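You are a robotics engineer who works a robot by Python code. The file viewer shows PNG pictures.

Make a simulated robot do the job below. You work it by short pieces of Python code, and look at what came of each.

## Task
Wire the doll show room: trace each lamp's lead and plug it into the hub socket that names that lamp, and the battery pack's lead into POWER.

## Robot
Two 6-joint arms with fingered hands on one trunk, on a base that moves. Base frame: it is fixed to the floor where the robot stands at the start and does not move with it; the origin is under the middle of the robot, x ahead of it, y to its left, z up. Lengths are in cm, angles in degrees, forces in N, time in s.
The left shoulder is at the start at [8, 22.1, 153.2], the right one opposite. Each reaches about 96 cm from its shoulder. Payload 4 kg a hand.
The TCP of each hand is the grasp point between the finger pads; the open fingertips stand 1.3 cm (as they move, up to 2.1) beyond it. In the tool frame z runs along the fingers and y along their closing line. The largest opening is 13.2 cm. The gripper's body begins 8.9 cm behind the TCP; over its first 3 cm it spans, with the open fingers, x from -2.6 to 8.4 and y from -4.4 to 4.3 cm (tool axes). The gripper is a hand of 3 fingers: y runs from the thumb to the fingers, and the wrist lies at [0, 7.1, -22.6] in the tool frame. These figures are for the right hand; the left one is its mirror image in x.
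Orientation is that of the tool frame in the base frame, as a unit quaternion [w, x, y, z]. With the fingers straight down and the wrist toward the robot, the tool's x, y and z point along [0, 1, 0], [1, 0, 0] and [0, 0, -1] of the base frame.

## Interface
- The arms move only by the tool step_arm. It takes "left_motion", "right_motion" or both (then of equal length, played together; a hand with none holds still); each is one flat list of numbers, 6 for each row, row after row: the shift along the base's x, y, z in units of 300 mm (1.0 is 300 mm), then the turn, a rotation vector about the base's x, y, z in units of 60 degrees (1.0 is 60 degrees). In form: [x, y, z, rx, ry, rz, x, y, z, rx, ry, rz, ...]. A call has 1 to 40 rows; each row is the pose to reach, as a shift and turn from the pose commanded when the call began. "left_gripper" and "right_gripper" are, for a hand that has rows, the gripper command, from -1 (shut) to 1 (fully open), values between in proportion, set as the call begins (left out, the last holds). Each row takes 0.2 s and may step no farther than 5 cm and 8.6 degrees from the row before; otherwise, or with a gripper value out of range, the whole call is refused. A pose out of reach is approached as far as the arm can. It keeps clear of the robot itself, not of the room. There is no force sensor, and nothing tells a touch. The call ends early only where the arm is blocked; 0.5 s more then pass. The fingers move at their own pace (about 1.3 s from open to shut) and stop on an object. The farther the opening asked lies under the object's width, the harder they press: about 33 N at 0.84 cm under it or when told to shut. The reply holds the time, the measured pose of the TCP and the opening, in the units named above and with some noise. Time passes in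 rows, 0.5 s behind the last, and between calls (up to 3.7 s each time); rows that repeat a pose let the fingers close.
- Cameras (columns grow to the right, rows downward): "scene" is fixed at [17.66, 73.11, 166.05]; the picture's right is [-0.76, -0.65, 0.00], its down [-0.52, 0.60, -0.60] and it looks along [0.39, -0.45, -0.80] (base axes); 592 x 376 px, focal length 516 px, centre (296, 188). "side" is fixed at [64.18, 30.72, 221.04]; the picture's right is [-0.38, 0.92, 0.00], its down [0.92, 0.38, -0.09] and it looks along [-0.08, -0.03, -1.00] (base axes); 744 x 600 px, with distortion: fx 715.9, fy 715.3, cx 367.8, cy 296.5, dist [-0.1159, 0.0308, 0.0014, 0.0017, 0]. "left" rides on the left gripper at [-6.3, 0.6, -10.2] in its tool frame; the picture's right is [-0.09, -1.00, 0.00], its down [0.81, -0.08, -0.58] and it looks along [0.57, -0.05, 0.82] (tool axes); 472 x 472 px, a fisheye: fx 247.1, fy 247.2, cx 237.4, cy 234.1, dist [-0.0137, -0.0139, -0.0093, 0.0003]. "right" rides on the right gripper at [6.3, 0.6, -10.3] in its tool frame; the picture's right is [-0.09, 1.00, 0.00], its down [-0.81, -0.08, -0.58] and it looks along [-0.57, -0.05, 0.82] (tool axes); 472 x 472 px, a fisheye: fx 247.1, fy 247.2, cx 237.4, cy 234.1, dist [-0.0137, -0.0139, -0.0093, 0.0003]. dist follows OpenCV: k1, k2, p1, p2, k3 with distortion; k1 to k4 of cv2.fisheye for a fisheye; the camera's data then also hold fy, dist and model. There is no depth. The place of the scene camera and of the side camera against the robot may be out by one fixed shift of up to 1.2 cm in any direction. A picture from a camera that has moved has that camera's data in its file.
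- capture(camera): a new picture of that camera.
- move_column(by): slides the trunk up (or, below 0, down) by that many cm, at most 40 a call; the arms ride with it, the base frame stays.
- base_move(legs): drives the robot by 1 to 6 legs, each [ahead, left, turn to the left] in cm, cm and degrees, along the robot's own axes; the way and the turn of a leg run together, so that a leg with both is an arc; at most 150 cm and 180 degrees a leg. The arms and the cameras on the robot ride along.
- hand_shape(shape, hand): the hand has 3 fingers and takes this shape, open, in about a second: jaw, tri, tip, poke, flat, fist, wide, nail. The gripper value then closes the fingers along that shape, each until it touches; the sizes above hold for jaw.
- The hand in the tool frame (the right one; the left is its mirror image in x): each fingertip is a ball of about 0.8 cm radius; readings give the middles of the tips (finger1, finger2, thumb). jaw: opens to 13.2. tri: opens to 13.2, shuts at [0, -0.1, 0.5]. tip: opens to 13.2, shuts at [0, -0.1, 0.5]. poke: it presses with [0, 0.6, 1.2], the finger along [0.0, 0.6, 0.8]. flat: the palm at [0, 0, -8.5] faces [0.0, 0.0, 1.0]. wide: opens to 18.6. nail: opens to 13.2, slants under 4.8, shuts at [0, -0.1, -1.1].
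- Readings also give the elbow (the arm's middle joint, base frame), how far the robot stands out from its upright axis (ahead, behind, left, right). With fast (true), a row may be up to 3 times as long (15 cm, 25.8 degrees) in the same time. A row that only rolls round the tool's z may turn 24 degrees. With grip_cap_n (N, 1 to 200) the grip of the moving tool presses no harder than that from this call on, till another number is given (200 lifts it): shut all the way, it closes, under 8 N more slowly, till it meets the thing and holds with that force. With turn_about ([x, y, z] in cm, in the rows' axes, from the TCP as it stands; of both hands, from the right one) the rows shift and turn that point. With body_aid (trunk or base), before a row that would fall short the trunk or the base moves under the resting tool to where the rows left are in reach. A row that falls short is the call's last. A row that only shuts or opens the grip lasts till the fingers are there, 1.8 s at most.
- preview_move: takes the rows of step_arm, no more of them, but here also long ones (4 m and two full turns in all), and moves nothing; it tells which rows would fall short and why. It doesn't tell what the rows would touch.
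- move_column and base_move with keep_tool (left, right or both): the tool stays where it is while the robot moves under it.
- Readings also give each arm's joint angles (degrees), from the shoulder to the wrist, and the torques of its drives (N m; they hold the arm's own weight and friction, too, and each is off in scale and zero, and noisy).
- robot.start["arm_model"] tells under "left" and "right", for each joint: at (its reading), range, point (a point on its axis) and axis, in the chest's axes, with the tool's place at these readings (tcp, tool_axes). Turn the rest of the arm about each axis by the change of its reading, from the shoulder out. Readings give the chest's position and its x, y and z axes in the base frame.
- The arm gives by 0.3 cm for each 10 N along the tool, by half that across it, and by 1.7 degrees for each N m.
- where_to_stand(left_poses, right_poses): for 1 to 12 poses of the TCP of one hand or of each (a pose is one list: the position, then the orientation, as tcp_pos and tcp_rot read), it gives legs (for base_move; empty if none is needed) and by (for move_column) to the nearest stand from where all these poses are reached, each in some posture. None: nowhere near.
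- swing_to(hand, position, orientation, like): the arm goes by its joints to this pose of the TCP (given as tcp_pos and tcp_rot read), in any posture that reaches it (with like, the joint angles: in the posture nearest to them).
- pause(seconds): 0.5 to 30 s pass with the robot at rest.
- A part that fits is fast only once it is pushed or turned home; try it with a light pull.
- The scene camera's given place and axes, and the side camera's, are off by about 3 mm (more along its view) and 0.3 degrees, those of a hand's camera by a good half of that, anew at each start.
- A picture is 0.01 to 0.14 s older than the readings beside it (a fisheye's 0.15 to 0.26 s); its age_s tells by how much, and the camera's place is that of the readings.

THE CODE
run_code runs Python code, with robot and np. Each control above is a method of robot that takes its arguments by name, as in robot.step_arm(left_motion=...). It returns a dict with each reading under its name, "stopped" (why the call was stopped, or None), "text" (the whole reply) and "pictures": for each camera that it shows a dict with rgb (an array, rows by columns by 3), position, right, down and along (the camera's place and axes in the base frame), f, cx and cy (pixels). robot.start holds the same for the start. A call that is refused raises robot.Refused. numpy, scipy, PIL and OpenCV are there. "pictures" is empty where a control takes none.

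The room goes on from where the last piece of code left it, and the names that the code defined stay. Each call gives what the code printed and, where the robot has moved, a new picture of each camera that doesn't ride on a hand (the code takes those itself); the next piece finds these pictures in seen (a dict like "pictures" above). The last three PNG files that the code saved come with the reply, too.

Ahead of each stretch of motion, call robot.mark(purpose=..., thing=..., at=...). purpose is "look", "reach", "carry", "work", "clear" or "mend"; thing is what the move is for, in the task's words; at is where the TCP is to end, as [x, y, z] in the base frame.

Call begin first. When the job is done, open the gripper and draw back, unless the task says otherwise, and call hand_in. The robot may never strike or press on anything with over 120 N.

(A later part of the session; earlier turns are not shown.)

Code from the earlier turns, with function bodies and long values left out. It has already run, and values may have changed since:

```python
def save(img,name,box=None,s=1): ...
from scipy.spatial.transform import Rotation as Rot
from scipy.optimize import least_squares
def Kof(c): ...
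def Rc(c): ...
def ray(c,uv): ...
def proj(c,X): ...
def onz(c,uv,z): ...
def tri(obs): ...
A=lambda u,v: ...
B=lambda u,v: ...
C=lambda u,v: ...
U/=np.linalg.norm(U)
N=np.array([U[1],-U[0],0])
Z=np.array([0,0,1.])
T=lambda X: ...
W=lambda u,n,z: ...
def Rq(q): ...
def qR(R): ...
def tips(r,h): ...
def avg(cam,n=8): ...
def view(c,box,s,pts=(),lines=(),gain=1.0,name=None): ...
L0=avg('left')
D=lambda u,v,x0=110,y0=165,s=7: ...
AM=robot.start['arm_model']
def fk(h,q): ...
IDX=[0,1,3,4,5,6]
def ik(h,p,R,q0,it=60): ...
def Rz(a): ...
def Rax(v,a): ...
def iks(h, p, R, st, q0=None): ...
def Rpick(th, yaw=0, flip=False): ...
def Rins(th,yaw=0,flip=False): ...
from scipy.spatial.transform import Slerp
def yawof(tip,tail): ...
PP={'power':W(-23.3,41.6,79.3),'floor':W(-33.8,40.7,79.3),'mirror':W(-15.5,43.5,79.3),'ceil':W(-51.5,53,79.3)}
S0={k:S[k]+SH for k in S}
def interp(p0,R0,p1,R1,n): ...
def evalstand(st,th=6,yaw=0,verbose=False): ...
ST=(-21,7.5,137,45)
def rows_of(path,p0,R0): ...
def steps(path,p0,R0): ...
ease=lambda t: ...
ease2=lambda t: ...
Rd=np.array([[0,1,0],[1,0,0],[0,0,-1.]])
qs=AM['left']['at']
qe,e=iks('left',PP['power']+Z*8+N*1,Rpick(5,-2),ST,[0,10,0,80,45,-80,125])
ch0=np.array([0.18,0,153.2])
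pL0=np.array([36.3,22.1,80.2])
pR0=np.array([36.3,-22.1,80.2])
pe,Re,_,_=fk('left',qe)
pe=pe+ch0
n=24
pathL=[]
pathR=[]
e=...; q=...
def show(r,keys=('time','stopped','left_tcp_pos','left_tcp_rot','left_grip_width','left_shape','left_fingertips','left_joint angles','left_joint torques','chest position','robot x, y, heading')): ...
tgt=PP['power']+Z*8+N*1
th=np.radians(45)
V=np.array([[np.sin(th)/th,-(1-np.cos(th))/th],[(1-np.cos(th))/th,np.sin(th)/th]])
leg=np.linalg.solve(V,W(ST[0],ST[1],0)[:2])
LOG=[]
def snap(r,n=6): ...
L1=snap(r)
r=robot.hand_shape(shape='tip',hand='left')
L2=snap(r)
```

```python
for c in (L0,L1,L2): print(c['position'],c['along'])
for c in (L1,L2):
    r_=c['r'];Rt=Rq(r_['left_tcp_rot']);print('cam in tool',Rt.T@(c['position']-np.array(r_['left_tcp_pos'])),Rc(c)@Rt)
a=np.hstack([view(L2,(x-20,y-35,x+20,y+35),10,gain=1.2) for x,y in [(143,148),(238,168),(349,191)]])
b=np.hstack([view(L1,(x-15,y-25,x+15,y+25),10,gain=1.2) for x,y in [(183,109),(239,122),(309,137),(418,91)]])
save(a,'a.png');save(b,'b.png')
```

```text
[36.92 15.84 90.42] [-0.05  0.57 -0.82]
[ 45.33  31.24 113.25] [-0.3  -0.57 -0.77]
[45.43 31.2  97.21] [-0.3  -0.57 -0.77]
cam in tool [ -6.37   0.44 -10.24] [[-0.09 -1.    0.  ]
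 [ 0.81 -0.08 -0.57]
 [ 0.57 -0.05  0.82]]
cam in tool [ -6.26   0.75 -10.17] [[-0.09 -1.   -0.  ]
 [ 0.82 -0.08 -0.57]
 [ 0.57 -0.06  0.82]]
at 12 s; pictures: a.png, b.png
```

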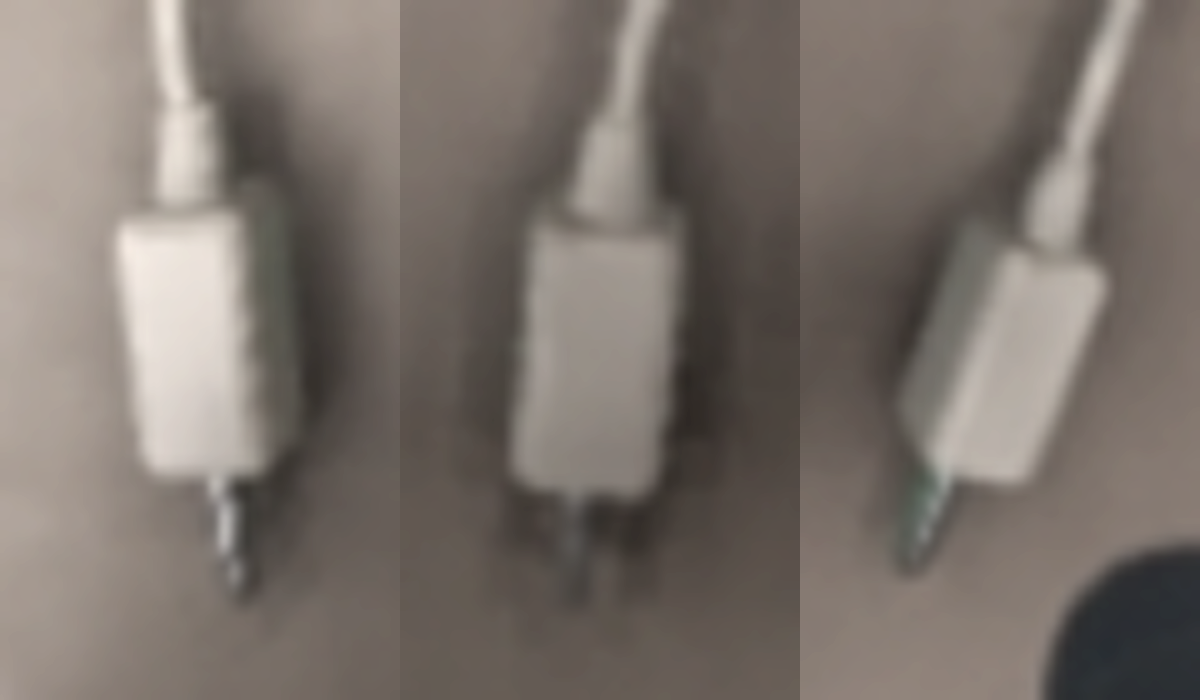

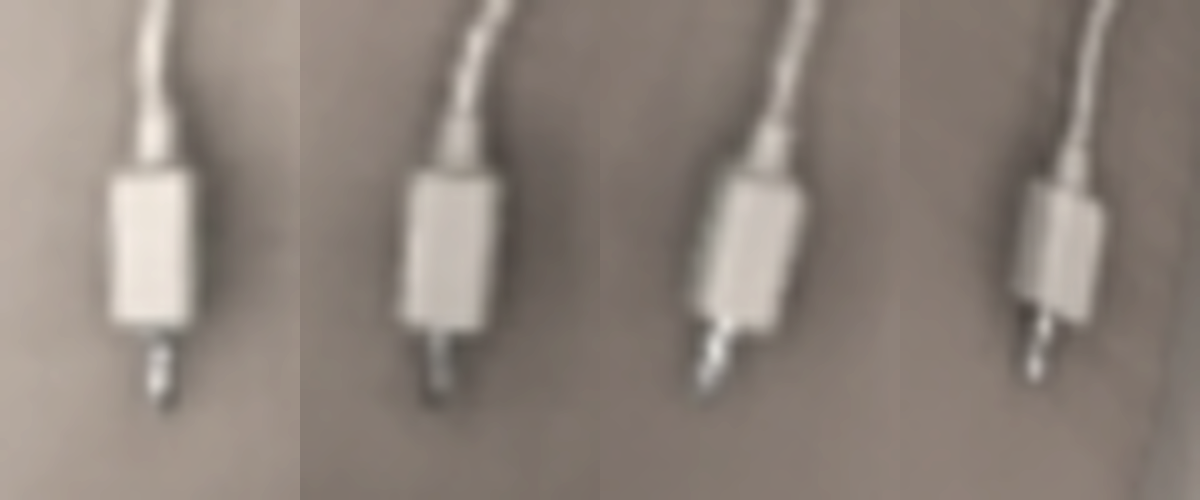

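```python
np.set_printoptions(precision=3)
def px(x0,y0,s,off=0): return lambda u,v:(x0+(u-off+.5)/s-.5,y0+(v+.5)/s-.5)
def Rplug(yaw): return Rz(yaw)@np.array([-N,U,Z]).T*np.array([1,-1,1])*np.array([1,-1,1])  # x: pin, y: +U, z: up (left-handed is fine for points)
def ppt(c,yaw,loc): return c+Rplug(yaw)@np.array(loc)
m2=px(123,113,10);p2=px(218,133,10,400);f2=px(329,156,10,800)
m1=px(168,84,10);p1=px(224,97,10,300);f1=px(294,112,10,600);c1=px(403,66,10,900)
# corner = (s,side,top)
obs=[('power',L0,(1,-1,1),D(258,285)),('power',L0,(1,1,1),D(380,350)),('power',L0,(-1,1,1),D(262,530)),('power',L0,(-1,-1,1),D(157,467)),
('mirror',L0,(1,-1,1),D(918,840)),('mirror',L0,(1,1,1),D(1008,885)),('mirror',L0,(-1,1,1),D(872,997)),('mirror',L0,(-1,-1,1),D(783,965)),
('mirror',L2,(-1,1,1),m2(116,222)),('mirror',L2,(-1,-1,1),m2(243,213)),('mirror',L2,(1,1,1),m2(142,477)),('mirror',L2,(1,-1,1),m2(264,474)),('mirror',L2,(-1,-1,-1),m2(274,178)),('mirror',L2,(1,-1,-1),m2(303,432)),
('power',L2,(-1,1,1),p2(531,230)),('power',L2,(-1,-1,1),p2(678,236)),('power',L2,(1,1,1),p2(511,488)),('power',L2,(1,-1,1),p2(657,498)),
('floor',L2,(-1,1,1),f2(1006,250)),('floor',L2,(-1,-1,1),f2(1110,272)),('floor',L2,(1,1,1),f2(928,470)),('floor',L2,(1,-1,1),f2(1028,490)),('floor',L2,(-1,1,-1),f2(968,212)),('floor',L2,(1,1,-1),f2(897,415)),
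('mirror',L1,(-1,1,1),m1(109,174)),('mirror',L1,(-1,-1,1),m1(191,172)),('mirror',L1,(1,1,1),m1(111,326)),('mirror',L1,(1,-1,1),m1(193,327)),
('power',L1,(-1,1,1),p1(412,174)),('power',L1,(-1,-1,1),p1(498,178)),('power',L1,(1,1,1),p1(401,326)),('power',L1,(1,-1,1),p1(485,331)),
('floor',L1,(-1,-1,1),f1(804,188)),('floor',L1,(1,-1,1),f1(772,335)),
('ceil',L1,(-1,-1,1),c1(1107,205)),('ceil',L1,(1,-1,1),c1(1085,327)),('ceil',L1,(1,1,-1),c1(1013,292))]
tipobs=[('power',L0,D(430,150)),('mirror',L0,D(1068,735)),('mirror',L2,m2(243,602)),('power',L2,p2(569,606)),('floor',L2,f2(905,580)),('mirror',L1,m1(161,408)),('power',L1,p1(433,408)),('floor',L1,f1(702,402)),('ceil',L1,c1(1032,388))]
relobs=[('mirror',L2,m2(184,102)),('power',L2,p2(619,114)),('floor',L2,f2(1074,153))]
names=['power','floor','mirror','ceil']
def res(x):
    zt,Lb,w,h,lp,lr=x[:6];o=[]
    def g(k): i=names.index(k);return W(x[6+3*i],x[7+3*i],zt+h/2),x[8+3*i]
    for k,c,l,uv in obs: o+=list(proj(c,ppt(*g(k),np.array(l)*[Lb/2,w/2,h/2]))-uv)
    for k,c,uv in tipobs: o+=list(.7*(proj(c,ppt(*g(k),[Lb/2+lp,0,0]))-uv))
    for k,c,uv in relobs: o+=list(.7*(proj(c,ppt(*g(k),[-Lb/2-lr,0,0]))-uv))
    return o
x0=[78,2.2,1.1,1.1,1.4,.8]+sum([[T(PP[k])[0],T(PP[k])[1],0] for k in names],[])
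s=least_squares(res,x0);print(s.x[:6],s.x[6:].reshape(4,3),np.std(s.fun));print(s.fun.reshape(-1,2).round(1).tolist())
```

```text
[77.975  2.306  1.123  0.89   1.508  0.872] [[-23.244  41.678  -0.896]
 [-33.576  40.444  -3.257]
 [-15.331  43.523   0.15 ]
 [-51.515  53.085   0.011]] 0.5530016280508028
[[1.5, -0.0], [0.9, 0.9], [1.3, 1.3], [0.8, 1.2], [1.0, 0.3], [0.9, 0.2], [1.0, 0.5], [1.4, -0.5], [0.2, -0.6], [0.2, -0.5], [0.7, -0.5], [0.7, -0.5], [0.6, -0.1], [0.0, -0.3], [1.3, 0.1], [0.8, 0.6], [1.5, -0.2], [0.3, -0.3], [-0.2, 0.2], [-0.3, 0.2], [-0.5, -0.3], [-0.4, -0.7], [0.2, -0.6], [-0.4, 0.1], [0.7, -0.1], [0.5, -0.2], [0.8, 0.1], [0.4, -0.2], [1.4, 0.1], [0.9, 0.3], [1.3, 0.3], [0.9, 0.4], [1.1, 0.6], [0.8, 0.1], [-0.2, 0.3], [0.1, -0.1], [-0.1, -0.1], [-0.0, 0.6], [-0.3, 0.9], [0.2, 0.3], [0.8, 0.8], [0.1, -0.2], [0.4, 0.7], [0.9, 0.9], [0.9, 0.5], [0.2, -0.1], [0.5, -0.4], [0.3, 0.1], [-0.4, 0.2]]
at 12 s; pictures: none, as the robot has not moved
```

```python
def fix(c,m):
    d=dict(c);R=Rc(c);u,_,vt=np.linalg.svd(R);R=u@vt
    R2=Rot.from_rotvec(np.radians(m[:3])).as_matrix()@R
    d['right'],d['down'],d['along']=R2;d['position']=np.array(c['position'])+R.T@m[3:6]
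    return d
def res(x):
    zt,Lb,w,h,lp,lr=x[:6];o=[];m=x[18:24]
    cs={id(c):fix(c,m) for c in (L0,L1,L2)}
    def g(k): i=names.index(k);return W(x[6+3*i],x[7+3*i],zt+h/2),x[8+3*i]
    for k,c,l,uv in obs: o+=list(proj(cs[id(c)],ppt(*g(k),np.array(l)*[Lb/2,w/2,h/2]))-uv)
    for k,c,uv in tipobs: o+=list(.7*(proj(cs[id(c)],ppt(*g(k),[Lb/2+lp,0,0]))-uv))
    for k,c,uv in relobs: o+=list(.7*(proj(cs[id(c)],ppt(*g(k),[-Lb/2-lr,0,0]))-uv))
    o+=list(.4*m[:3]/.15)+list(.4*m[3:]/.12)
    return o
s=least_squares(res,list(s.x[:18])+[0]*6);print(s.x[:6],s.x[6:18].reshape(4,3),s.x[18:],np.std(s.fun))
print(np.sqrt(np.diag(np.linalg.inv(s.jac.T@s.jac)))*.4)
MM=s.x[18:].copy();fit0=s.x.copy()
def pluglines(c,R,Lb=2.3,w=1.1,h=1.0,lp=1.5,lr=.85):
    v=lambda *l:c+R@np.array(l);o=[]
    for a in(-1,1):
        for b in(-1,1):
            o+=[(v(-Lb/2,a*w/2,b*h/2),v(Lb/2,a*w/2,b*h/2)),(v(a*Lb/2,-w/2,b*h/2),v(a*Lb/2,w/2,b*h/2)),(v(a*Lb/2,b*w/2,-h/2),v(a*Lb/2,b*w/2,h/2))]
    return o+[(v(Lb/2,0,0),v(Lb/2+lp,0,0)),(v(-Lb/2,0,0),v(-Lb/2-lr,0,0))]
ln=sum([pluglines(W(s.x[6+3*i],s.x[7+3*i],s.x[0]+s.x[3]/2),Rplug(s.x[8+3*i]),*s.x[1:6]) for i in range(4)],[])
view(fix(L0,MM),(110,165,290,330),7,lines=ln,gain=1.6,name='a.png')
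view(fix(L0,MM),(10,80,70,170),10,lines=ln,gain=1.6,name='b.png')
```

```text
[78.15   2.277  1.114  0.923  1.485  0.875] [[-23.221  41.608  -1.342]
 [-33.575  40.357  -3.153]
 [-15.446  43.433  -0.127]
 [-51.599  52.913   0.467]] [ 0.015 -0.191 -0.176 -0.026  0.119  0.091] 0.34700236981789656
[0.135 0.015 0.013 0.035 0.022 0.031 0.015 0.017 0.358 0.038 0.039 0.602 0.023 0.024 0.401 0.09  0.098 1.916 0.065 0.105 0.121 0.032 0.081 0.099]
at 12 s; pictures: a.png, b.png
```

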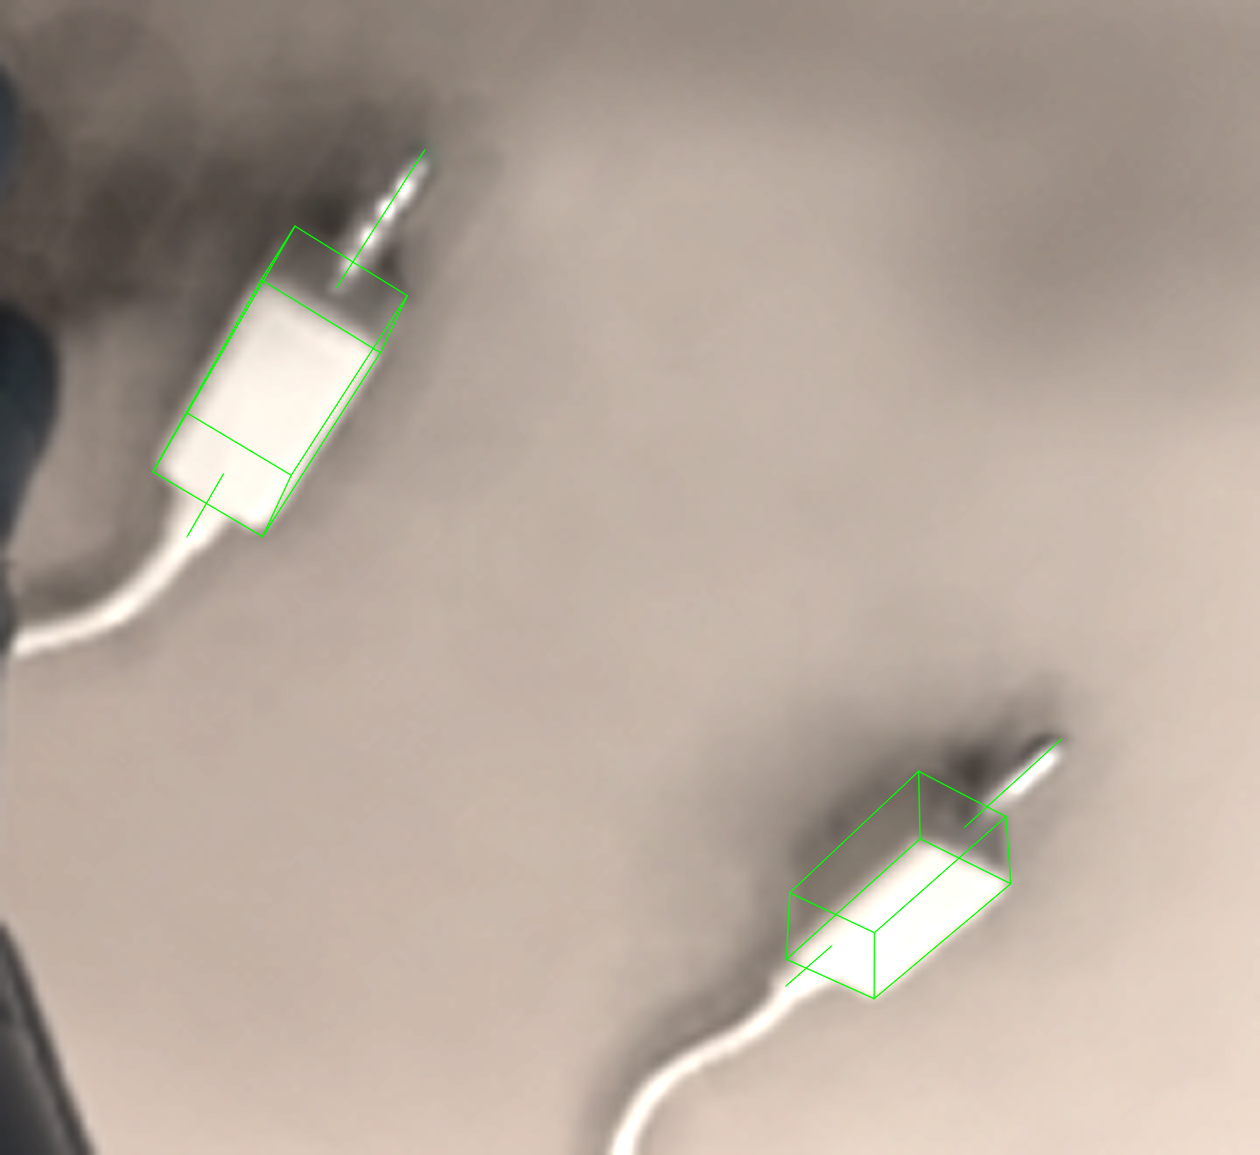

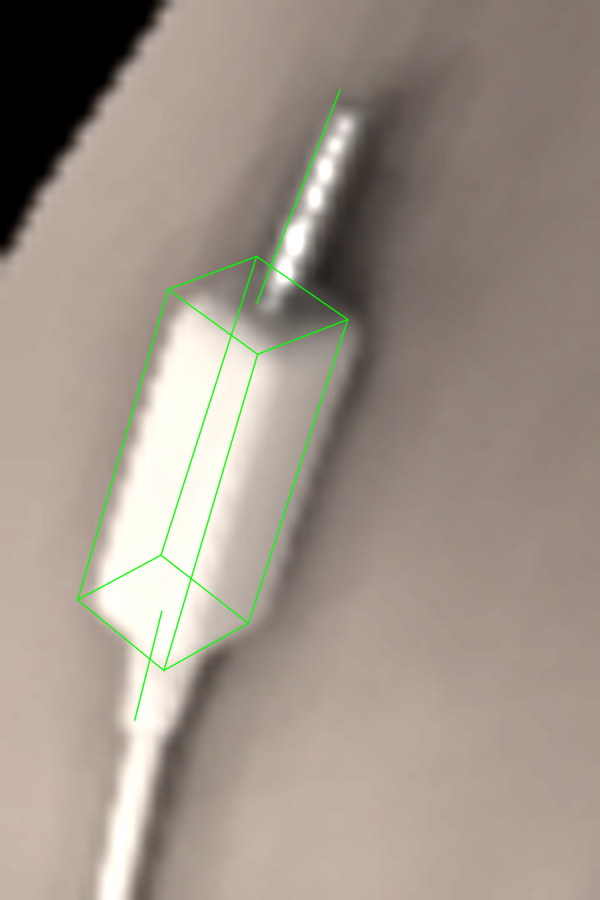

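```python
def orth(R):
    u,_,vt=np.linalg.svd(R);return u@vt
CT=np.array([-6.32,0.59,-10.24])
RCT=orth(np.mean([Rc(c)@Rq(r_['left_tcp_rot']) for c,r_ in [(L0,robot.start),(L1,L1['r']),(L2,L2['r'])]],0))
print(RCT)
def pose(c):
    R=orth(Rc(c)).T@RCT; return np.array(c['position'])-R@CT,R
gv=lambda w:float(2*w/13.2-1)
ZT=78.05
def grasp_pose(c,psi,phi=9,th=4,roll=1.5,a_f=0.27):
    Rp=Rplug(psi);a,l=Rp[:,0],Rp[:,1]
    R=Rax(a,roll)@Rax(l,th)@Rz(psi-phi)@Rpick(0)
    Y=(2.7-1.18*np.sin(np.radians(phi)))/np.cos(np.radians(phi))
    tp=np.array([[-1.13,Y/2,.5],[1.15,Y/2,.5],[0,-Y/2,.37]])@R.T
    p=np.array([c[0],c[1],0])+a*(a_f-tp[1]@a)-l*((tp[1]+tp[2])@l/2)
    p[2]=ZT+0.8-tp[:,2].min()
    return p,R,((tp+p-[c[0],c[1],ZT])@Rp)
cP=W(-23.22,41.61,78.6)
for ro in (-1.5,1.5): print(grasp_pose(cP,-1.3,roll=ro)[2])
```

```text
[[-0.093 -0.996  0.001]
 [ 0.815 -0.077 -0.574]
 [ 0.572 -0.053  0.819]]
[[-1.976  0.996  0.8  ]
 [ 0.27   1.348  0.966]
 [-0.475 -1.348  0.974]]
[[-1.976  0.986  0.8  ]
 [ 0.27   1.346  0.948]
 [-0.475 -1.346  1.096]]
at 12 s; pictures: none, as the robot has not moved
```

```python
cur=L2
def line(p0,R0,p1,R1,v=1.6,w=5.5,nmin=3):
    n=max(nmin,int(np.ceil(1.25*np.linalg.norm(p1-p0)/v)),int(np.ceil(1.25*np.degrees(Rot.from_matrix(R1@R0.T).magnitude())/w)))
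    sl=Slerp([0,1],Rot.from_matrix([R0,R1]))
    return [(p0+(p1-p0)*ease2(t),sl(ease2(t)).as_matrix()) for t in np.linspace(0,1,n+1)[1:]]
def go(path,grip=None,cap=None,quiet=False):
    global cur,r
    p0,R0=pose(cur);kw={}
    if grip is not None: kw['left_gripper']=grip
    if cap is not None: kw['grip_cap_n']=cap
    r=robot.step_arm(left_motion=rows_of(path,p0,R0),**kw)
    cur=snap(r);p,R=pose(cur)
    print('t',r['time'],'stopped',r['stopped'],'tcp',T(p),'err',T(p-path[-1][0]),'rot err',Rot.from_matrix(R@path[-1][1].T).as_rotvec(degrees=True),'read',T(np.array(r['left_tcp_pos'])))
    print(' w',r['left_grip_width'],r['left_fingertips'],'q',r['left_joint angles'],'tq',r['left_joint torques'],'chest z',r['chest position'][2])
    return r
pg,Rg,_=grasp_pose(cP,-1.3,roll=-1.5)
robot.mark(purpose='reach',thing="battery pack's plug",at=[float(v) for v in pg])
p0,R0_=pose(cur)
go(line(p0,R0_,pg+Z*2.5,Rg,v=1.2),grip=gv(2.6))
def ctips(c):
    p,R=pose(c);return p+np.array(c['r']['left_fingertips'])@R.T
view(fix(cur,MM),(140,140,340,340),5,pts=ctips(cur),lines=pluglines(W(-23.22,41.61,78.61),Rplug(-1.3),2.28,1.11,.92),gain=1.8,name='a.png')
sc2=avg('scene');view(sc2,(320,180,420,280),10,gain=1.5,name='b.png')
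```

```text
t 13.3 stopped None tcp [-23.329  42.315  81.851] err [ 0.008  0.008 -0.061] rot err [-0.045 -0.061  0.005] read [-23.283  42.295  81.89 ]
 w 3.18 [[-1.21, 2.27, 0.52], [1.24, 2.29, 0.5], [-0.03, -2.19, 0.35]] q [-18.6, -13.7, 0.0, 117.4, 37.3, -90.2, 118.4] tq [-0.71, 3.83, 0.19, 6.38, 0.55, 0.34, 0.01] chest z 137.38
at 13 s; pictures: scene, side, a.png, b.png
```

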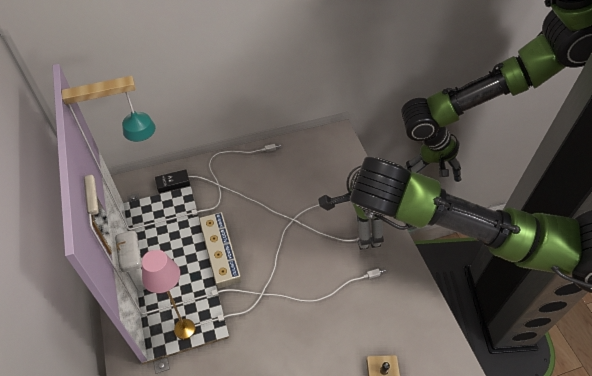

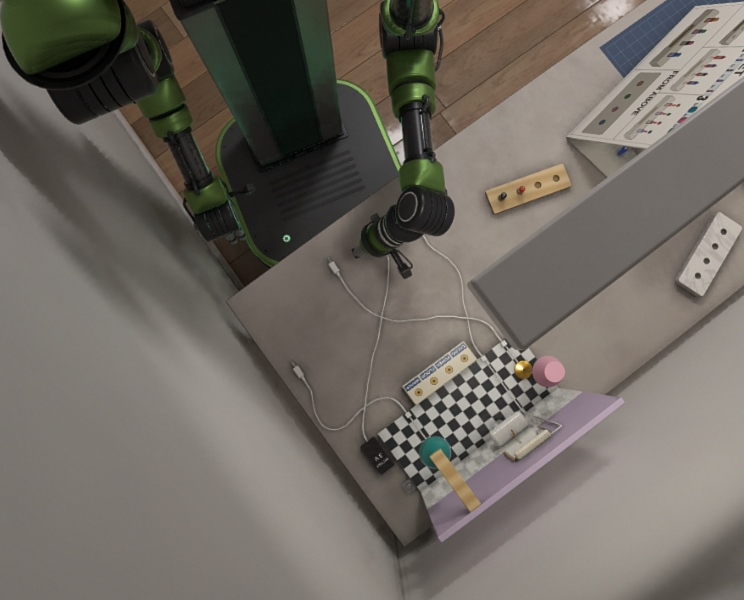

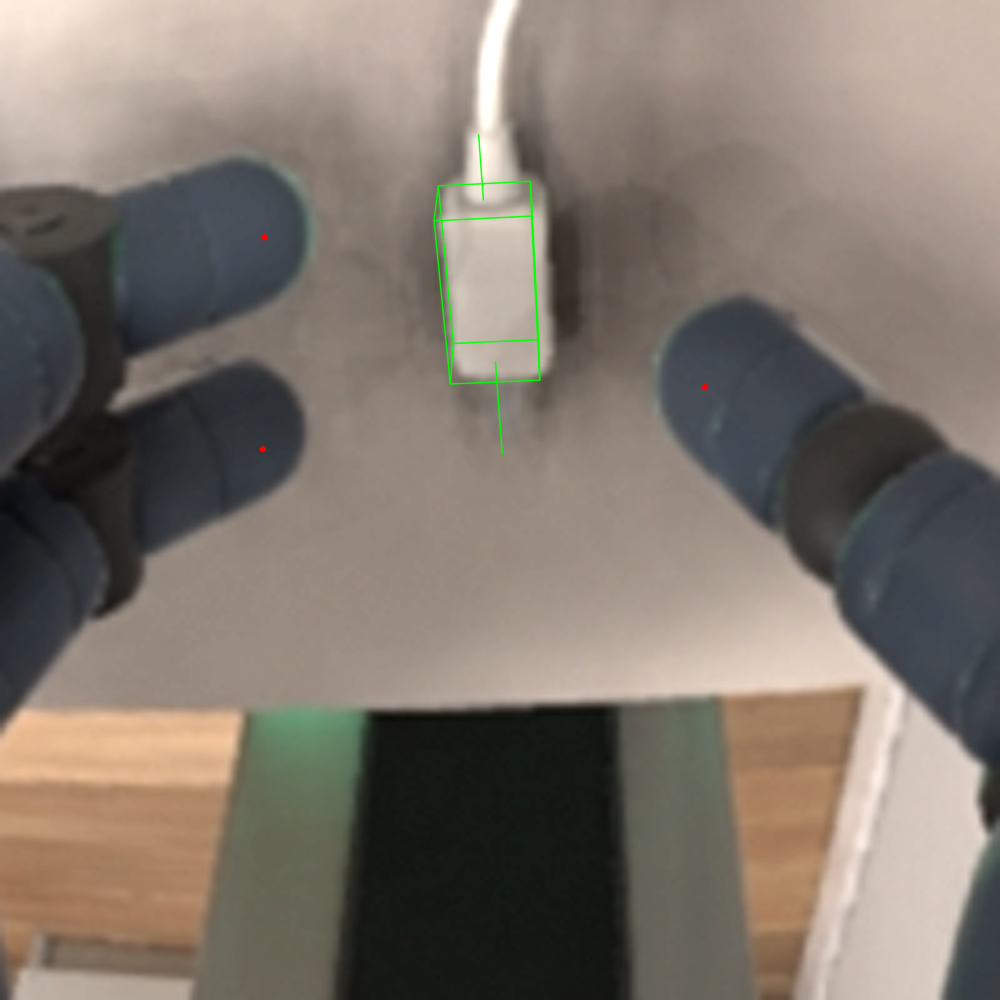

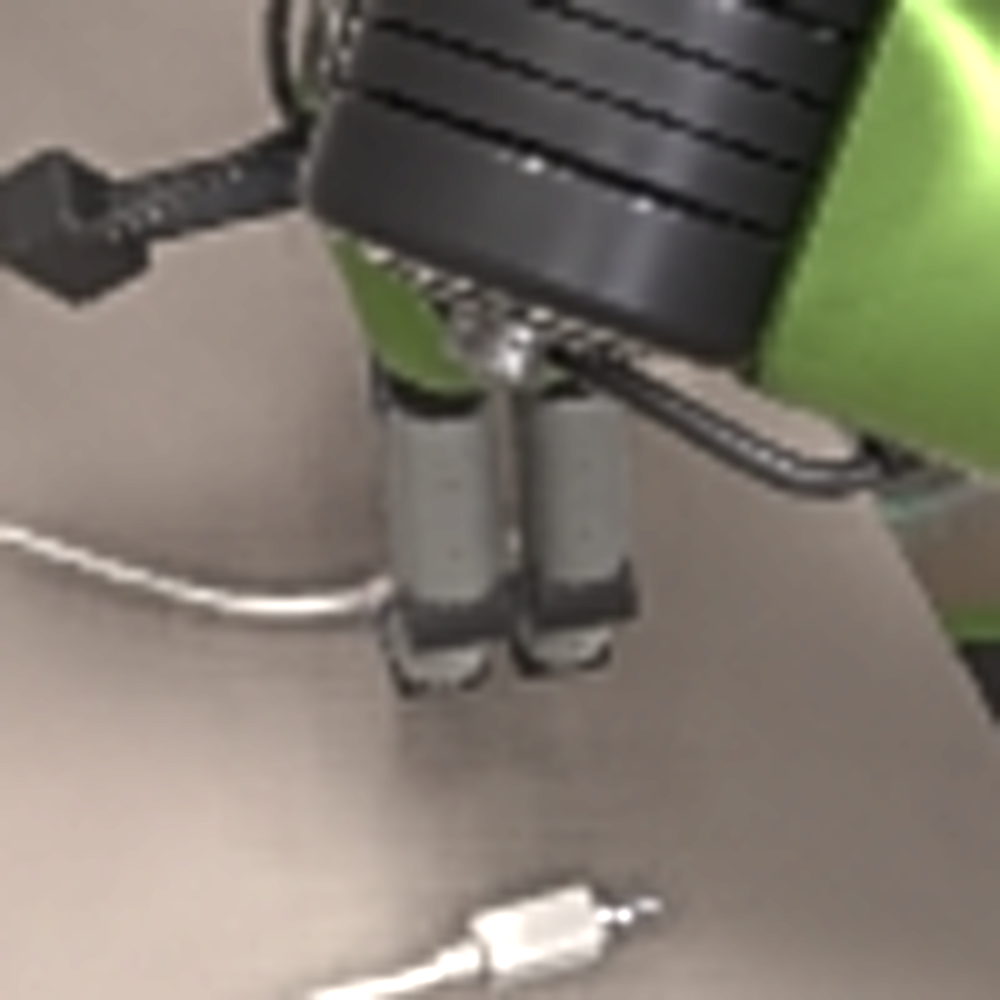

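```python
rr=robot.capture(camera='left');print(rr['text'])
cur=snap(rr if 'left_fingertips' in rr else r)
print(T(pose(cur)[0]))
view(fix(cur,MM),(90,120,390,420),4,pts=ctips(cur),gain=1.8,name='a.png')
view(cur,(215,155,265,245),12,gain=1.5,name='b.png')
```

```text
taken
[-23.329  42.315  81.851]
at 13 s; pictures: a.png, b.png
```

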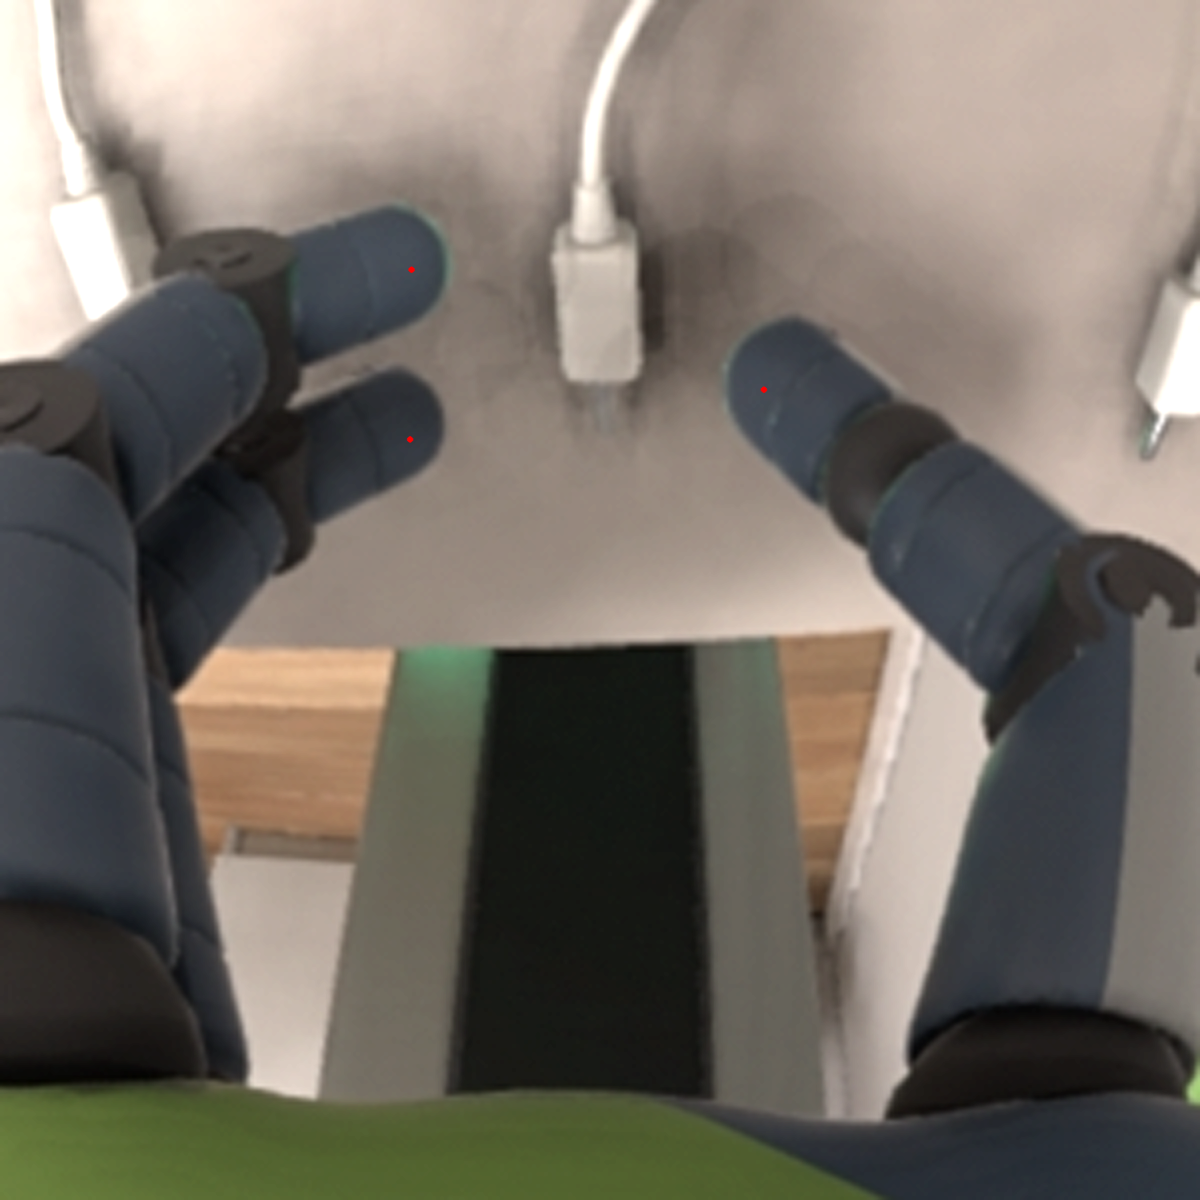

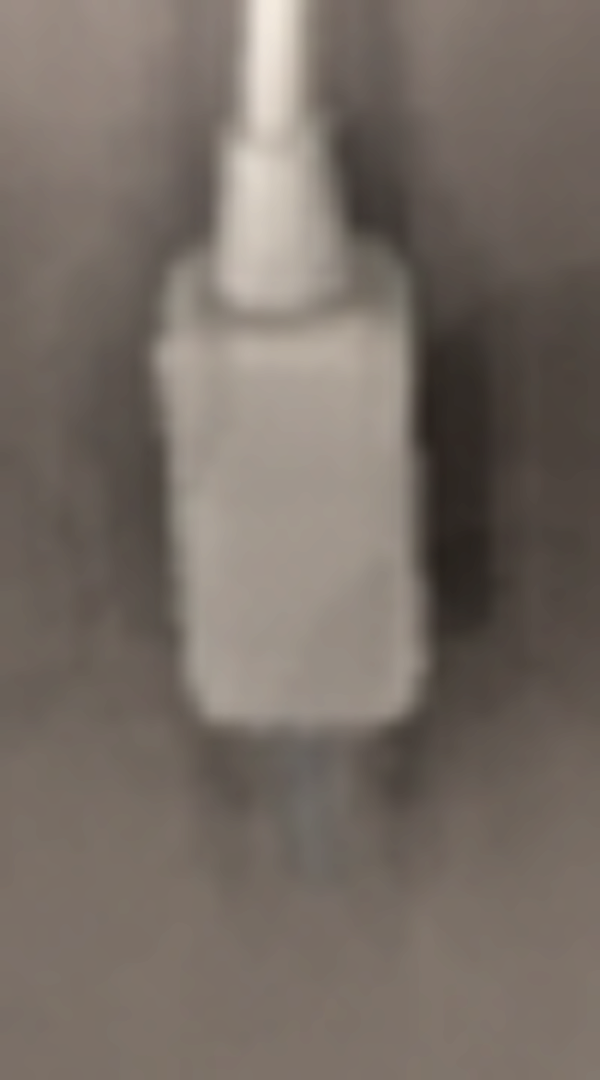

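```python
L3=cur
def toolcam(m):
    d=dict(L3);d['position']=CT.copy();d['right'],d['down'],d['along']=RCT;return fix(d,m)
TC=toolcam(MM)
def onx(c,uv,x):
    o,d=ray(c,uv);return o+d*(x-o[0])/d[0]
E=px(90,120,4)
print('finger DIP',onx(TC,E(222,257),-2.2),'PIP',onx(TC,E(5,410),-2.3),'ball',onx(TC,E(385,268),-1.2),onx(TC,E(388,425),1.2))
print('thumb ball',onx(TC,E(787,380),0),'DIP',onx(TC,E(890,475),0),'PIP',onx(TC,E(1135,580),-1.1))
p3=px(215,155,12)
obs+=[('power',L3,(-1,1,1),p3(157,345)),('power',L3,(-1,-1,1),p3(413,332)),('power',L3,(1,1,1),p3(192,728)),('power',L3,(1,-1,1),p3(430,720)),('power',L3,(-1,1,-1),p3(172,255)),('power',L3,(-1,-1,-1),p3(407,245))]
tipobs+=[('power',L3,p3(318,935))];relobs+=[('power',L3,p3(276,122))]
cams=[L0,L1,L2,L3]
def res(x):
    zt,Lb,w,h,lp,lr=x[:6];o=[];m=x[18:24];dp=x[24:].reshape(-1,3)
    cs={}
    for c,d in zip(cams,dp):
        cs[id(c)]=fix(c,m);cs[id(c)]['position']=cs[id(c)]['position']+d
    def g(k): i=names.index(k);return W(x[6+3*i],x[7+3*i],zt+h/2),x[8+3*i]
    for k,c,l,uv in obs: o+=list(proj(cs[id(c)],ppt(*g(k),np.array(l)*[Lb/2,w/2,h/2]))-uv)
    for k,c,uv in tipobs: o+=list(.7*(proj(cs[id(c)],ppt(*g(k),[Lb/2+lp,0,0]))-uv))
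    for k,c,uv in relobs: o+=list(.7*(proj(cs[id(c)],ppt(*g(k),[-Lb/2-lr,0,0]))-uv))
    o+=list(.4*m[:3]/.15)+list(.4*m[3:]/.12)+list(.4*dp.ravel()/SP)
    return o
for SP in (.005,.05):
    s=least_squares(res,list(fit0)+[0]*12);print(s.x[:6],s.x[6:18].reshape(4,3),s.x[18:24],s.x[24:].reshape(-1,3),np.std(s.fun))
```

```text
finger DIP [-2.2    3.889 -1.551] PIP [-2.3    4.71  -4.638] ball [-1.2    2.592  0.532] [1.2   2.62  0.733]
thumb ball [ 0.    -2.566  0.693] DIP [ 0.    -3.475 -1.297] PIP [-1.1   -4.933 -4.287]
[78.034  2.28   1.145  0.905  1.526  0.89 ] [[-23.28   41.637  -1.724]
 [-33.632  40.352  -3.117]
 [-15.455  43.473  -0.093]
 [-51.8    52.974   0.479]] [-0.022 -0.37  -0.329 -0.107  0.055  0.138] [[ 0.    -0.001  0.001]
 [-0.    -0.001  0.001]
 [ 0.009 -0.001 -0.002]
 [-0.008  0.002  0.001]] 0.4517862935646203
[78.171  2.268  1.141  0.904  1.523  0.886] [[-23.227  41.652  -1.517]
 [-33.535  40.417  -3.109]
 [-15.446  43.462  -0.078]
 [-51.55   52.952   0.474]] [-0.068 -0.09  -0.076 -0.011  0.129  0.11 ] [[ 0.006  0.008  0.04 ]
 [ 0.075 -0.036  0.02 ]
 [ 0.027  0.    -0.021]
 [-0.107  0.028 -0.039]] 0.37953482126711685
at 13 s; pictures: none, as the robot has not moved
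```

```python
MM=np.array([-0.05,-0.2,-0.18,-0.04,0.10,0.11]);TC=toolcam(MM)
c=fix(L3,MM);cc=[onz(c,uv,79.0) for k,cm,l,uv in obs if cm is L3 and l[2]==1];cP=np.mean(cc,0);print(T(cP))
ZT=77.98
pg,Rg,_=grasp_pose(cP,-1.6,roll=-1.5)
p0,R0_=pose(cur)
go(line(p0,R0_,pg,Rg,v=0.7))
L4=cur
view(fix(cur,MM),(160,150,320,310),6,pts=ctips(cur),gain=1.8,name='a.png')
```

```text
[-23.335  41.651  79.   ]
t 14.7 stopped None tcp [-23.552  42.26   79.552] err [-0.098 -0.088  0.21 ] rot err [-0.227 -0.007  0.33 ] read [-23.424  42.333  79.5  ]
 w 2.62 [[-1.16, 2.06, 0.47], [1.25, 2.09, 0.5], [0.04, -2.19, 0.38]] q [-18.9, -13.8, 0.0, 113.6, 37.3, -86.8, 116.3] tq [-1.13, 3.74, 0.16, 5.75, 0.29, 0.43, -0.03] chest z 137.38
at 15 s; pictures: scene, side, a.png
```

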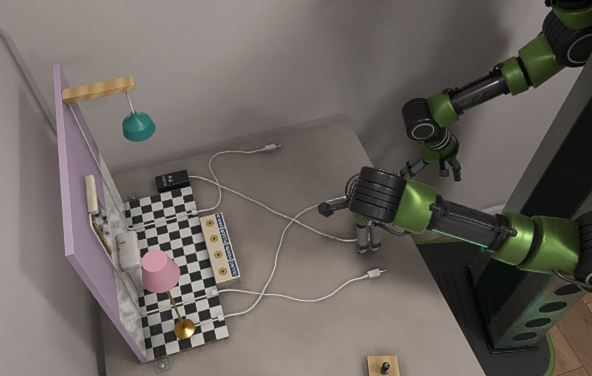

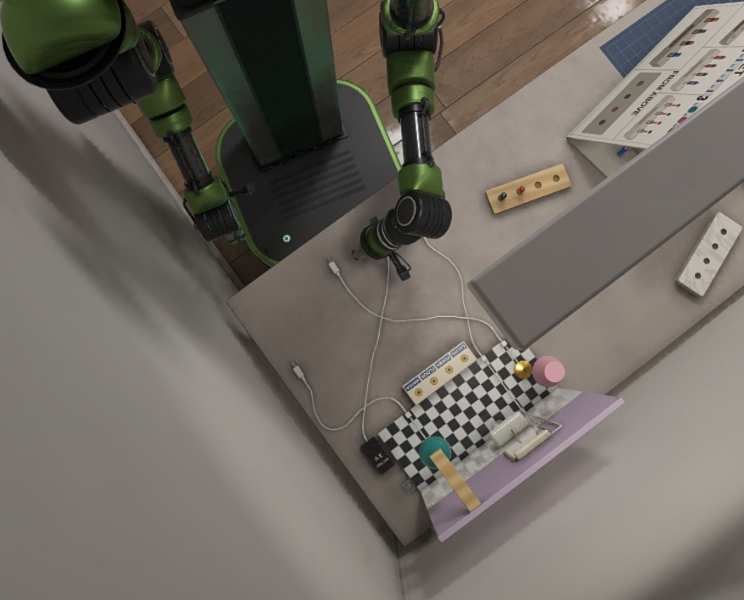

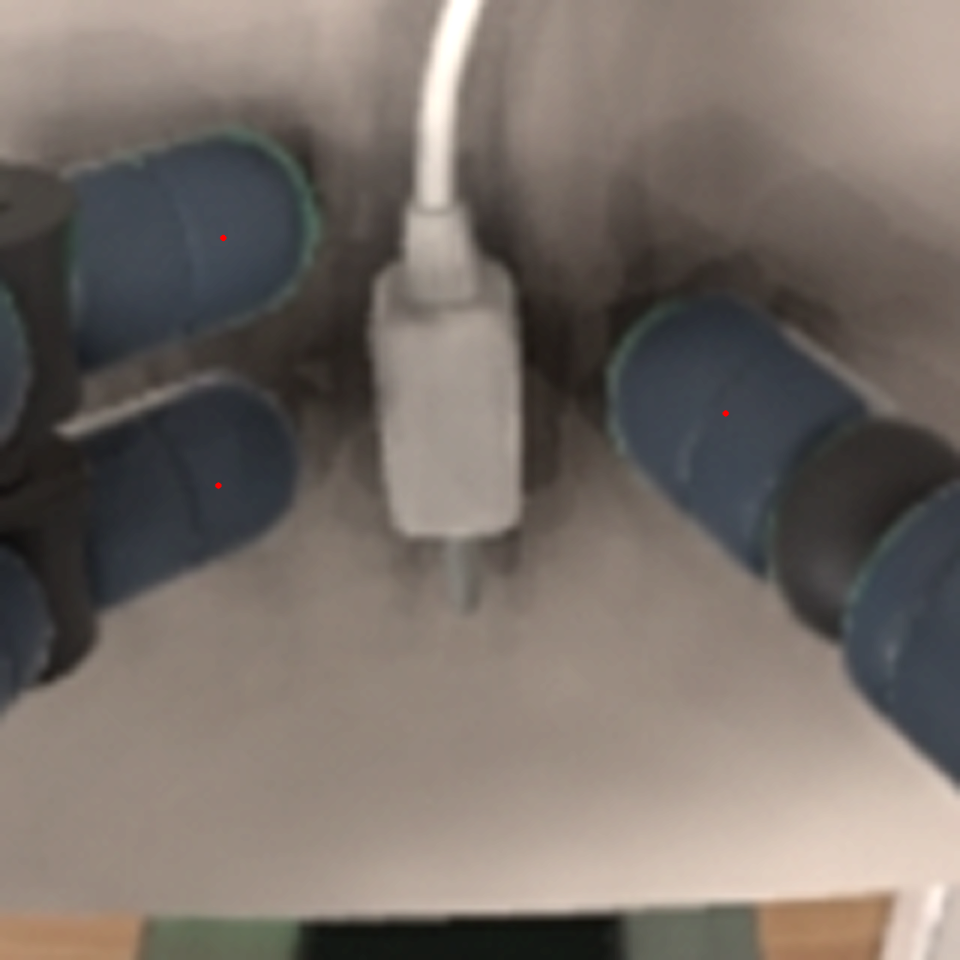

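```python
p0,R0_=pose(cur)
go([(p0-Z*0.12+U*0.05,R0_)]*4,grip=-1)
L5=cur
view(fix(cur,MM),(160,150,320,310),6,pts=ctips(cur),gain=1.8,name='a.png')
```

```text
t 16.1 stopped None tcp [-23.406  42.401  79.598] err [0.097 0.141 0.165] rot err [ 0.3   -0.071 -0.464] read [-23.403  42.251  79.57 ]
 w 0.89 [[-1.27, 0.97, 0.48], [1.25, 1.09, 0.41], [-0.01, -1.46, 0.41]] q [-18.8, -13.8, 0.0, 113.6, 37.4, -87.0, 115.7] tq [-1.46, 1.74, 0.05, 4.97, 0.43, 0.28, 0.09] chest z 137.45
at 16 s; pictures: scene, side, a.png
```

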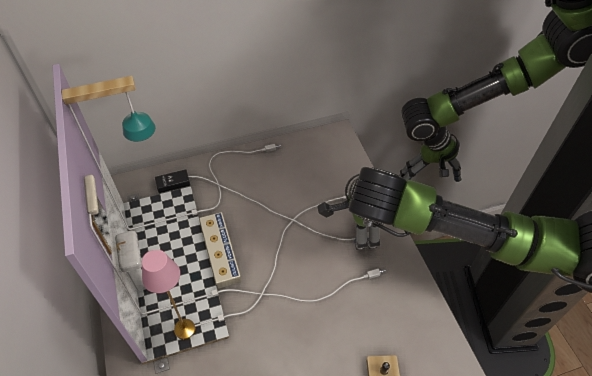

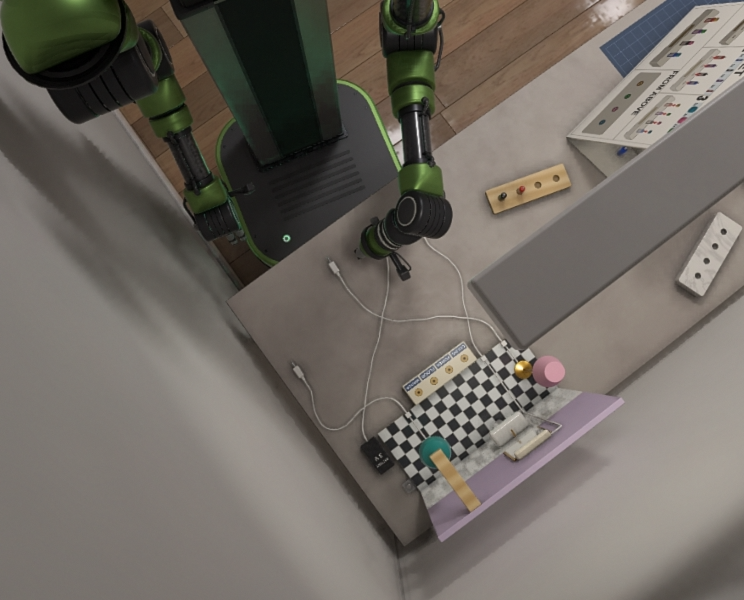

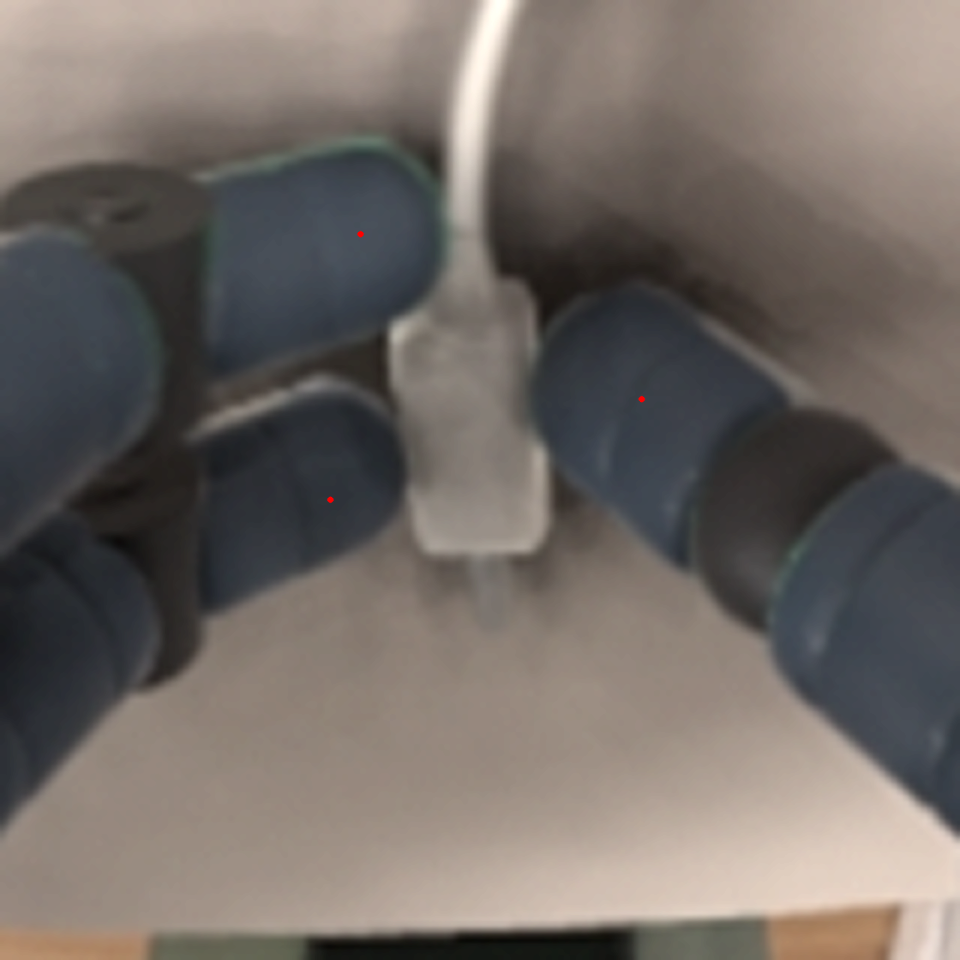

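```python
ZT=78.2
robot.mark(purpose='carry',thing="battery pack's plug to the POWER socket",at=[float(v) for v in S0['power']+Z*2])
p0,R0_=pose(cur)
go(line(p0,R0_,p0+Z*5+N*1.5,R0_,v=1.1))
L6=cur
save(np.hstack([view(c,(205,175,275,265),9,gain=1.7) for c in (L5,L6)]),'a.png')
view(avg('scene'),(300,170,420,280),9,gain=1.5,name='b.png')
```

```text
t 18.3 stopped None tcp [-23.456  43.558  84.217] err [-0.05  -0.342 -0.38 ] rot err [-0.269  0.046 -0.024] read [-23.478  43.755  84.35 ]
 w 0.48 [[-1.25, -0.42, 0.09], [1.26, 1.11, 0.72], [0.01, -0.64, 0.01]] q [-17.4, -10.9, 0.0, 119.0, 37.8, -94.6, 119.9] tq [-0.81, 4.31, -0.05, 6.89, 0.44, 0.39, 0.04] chest z 137.15
at 18 s; pictures: scene, side, a.png, b.png
```

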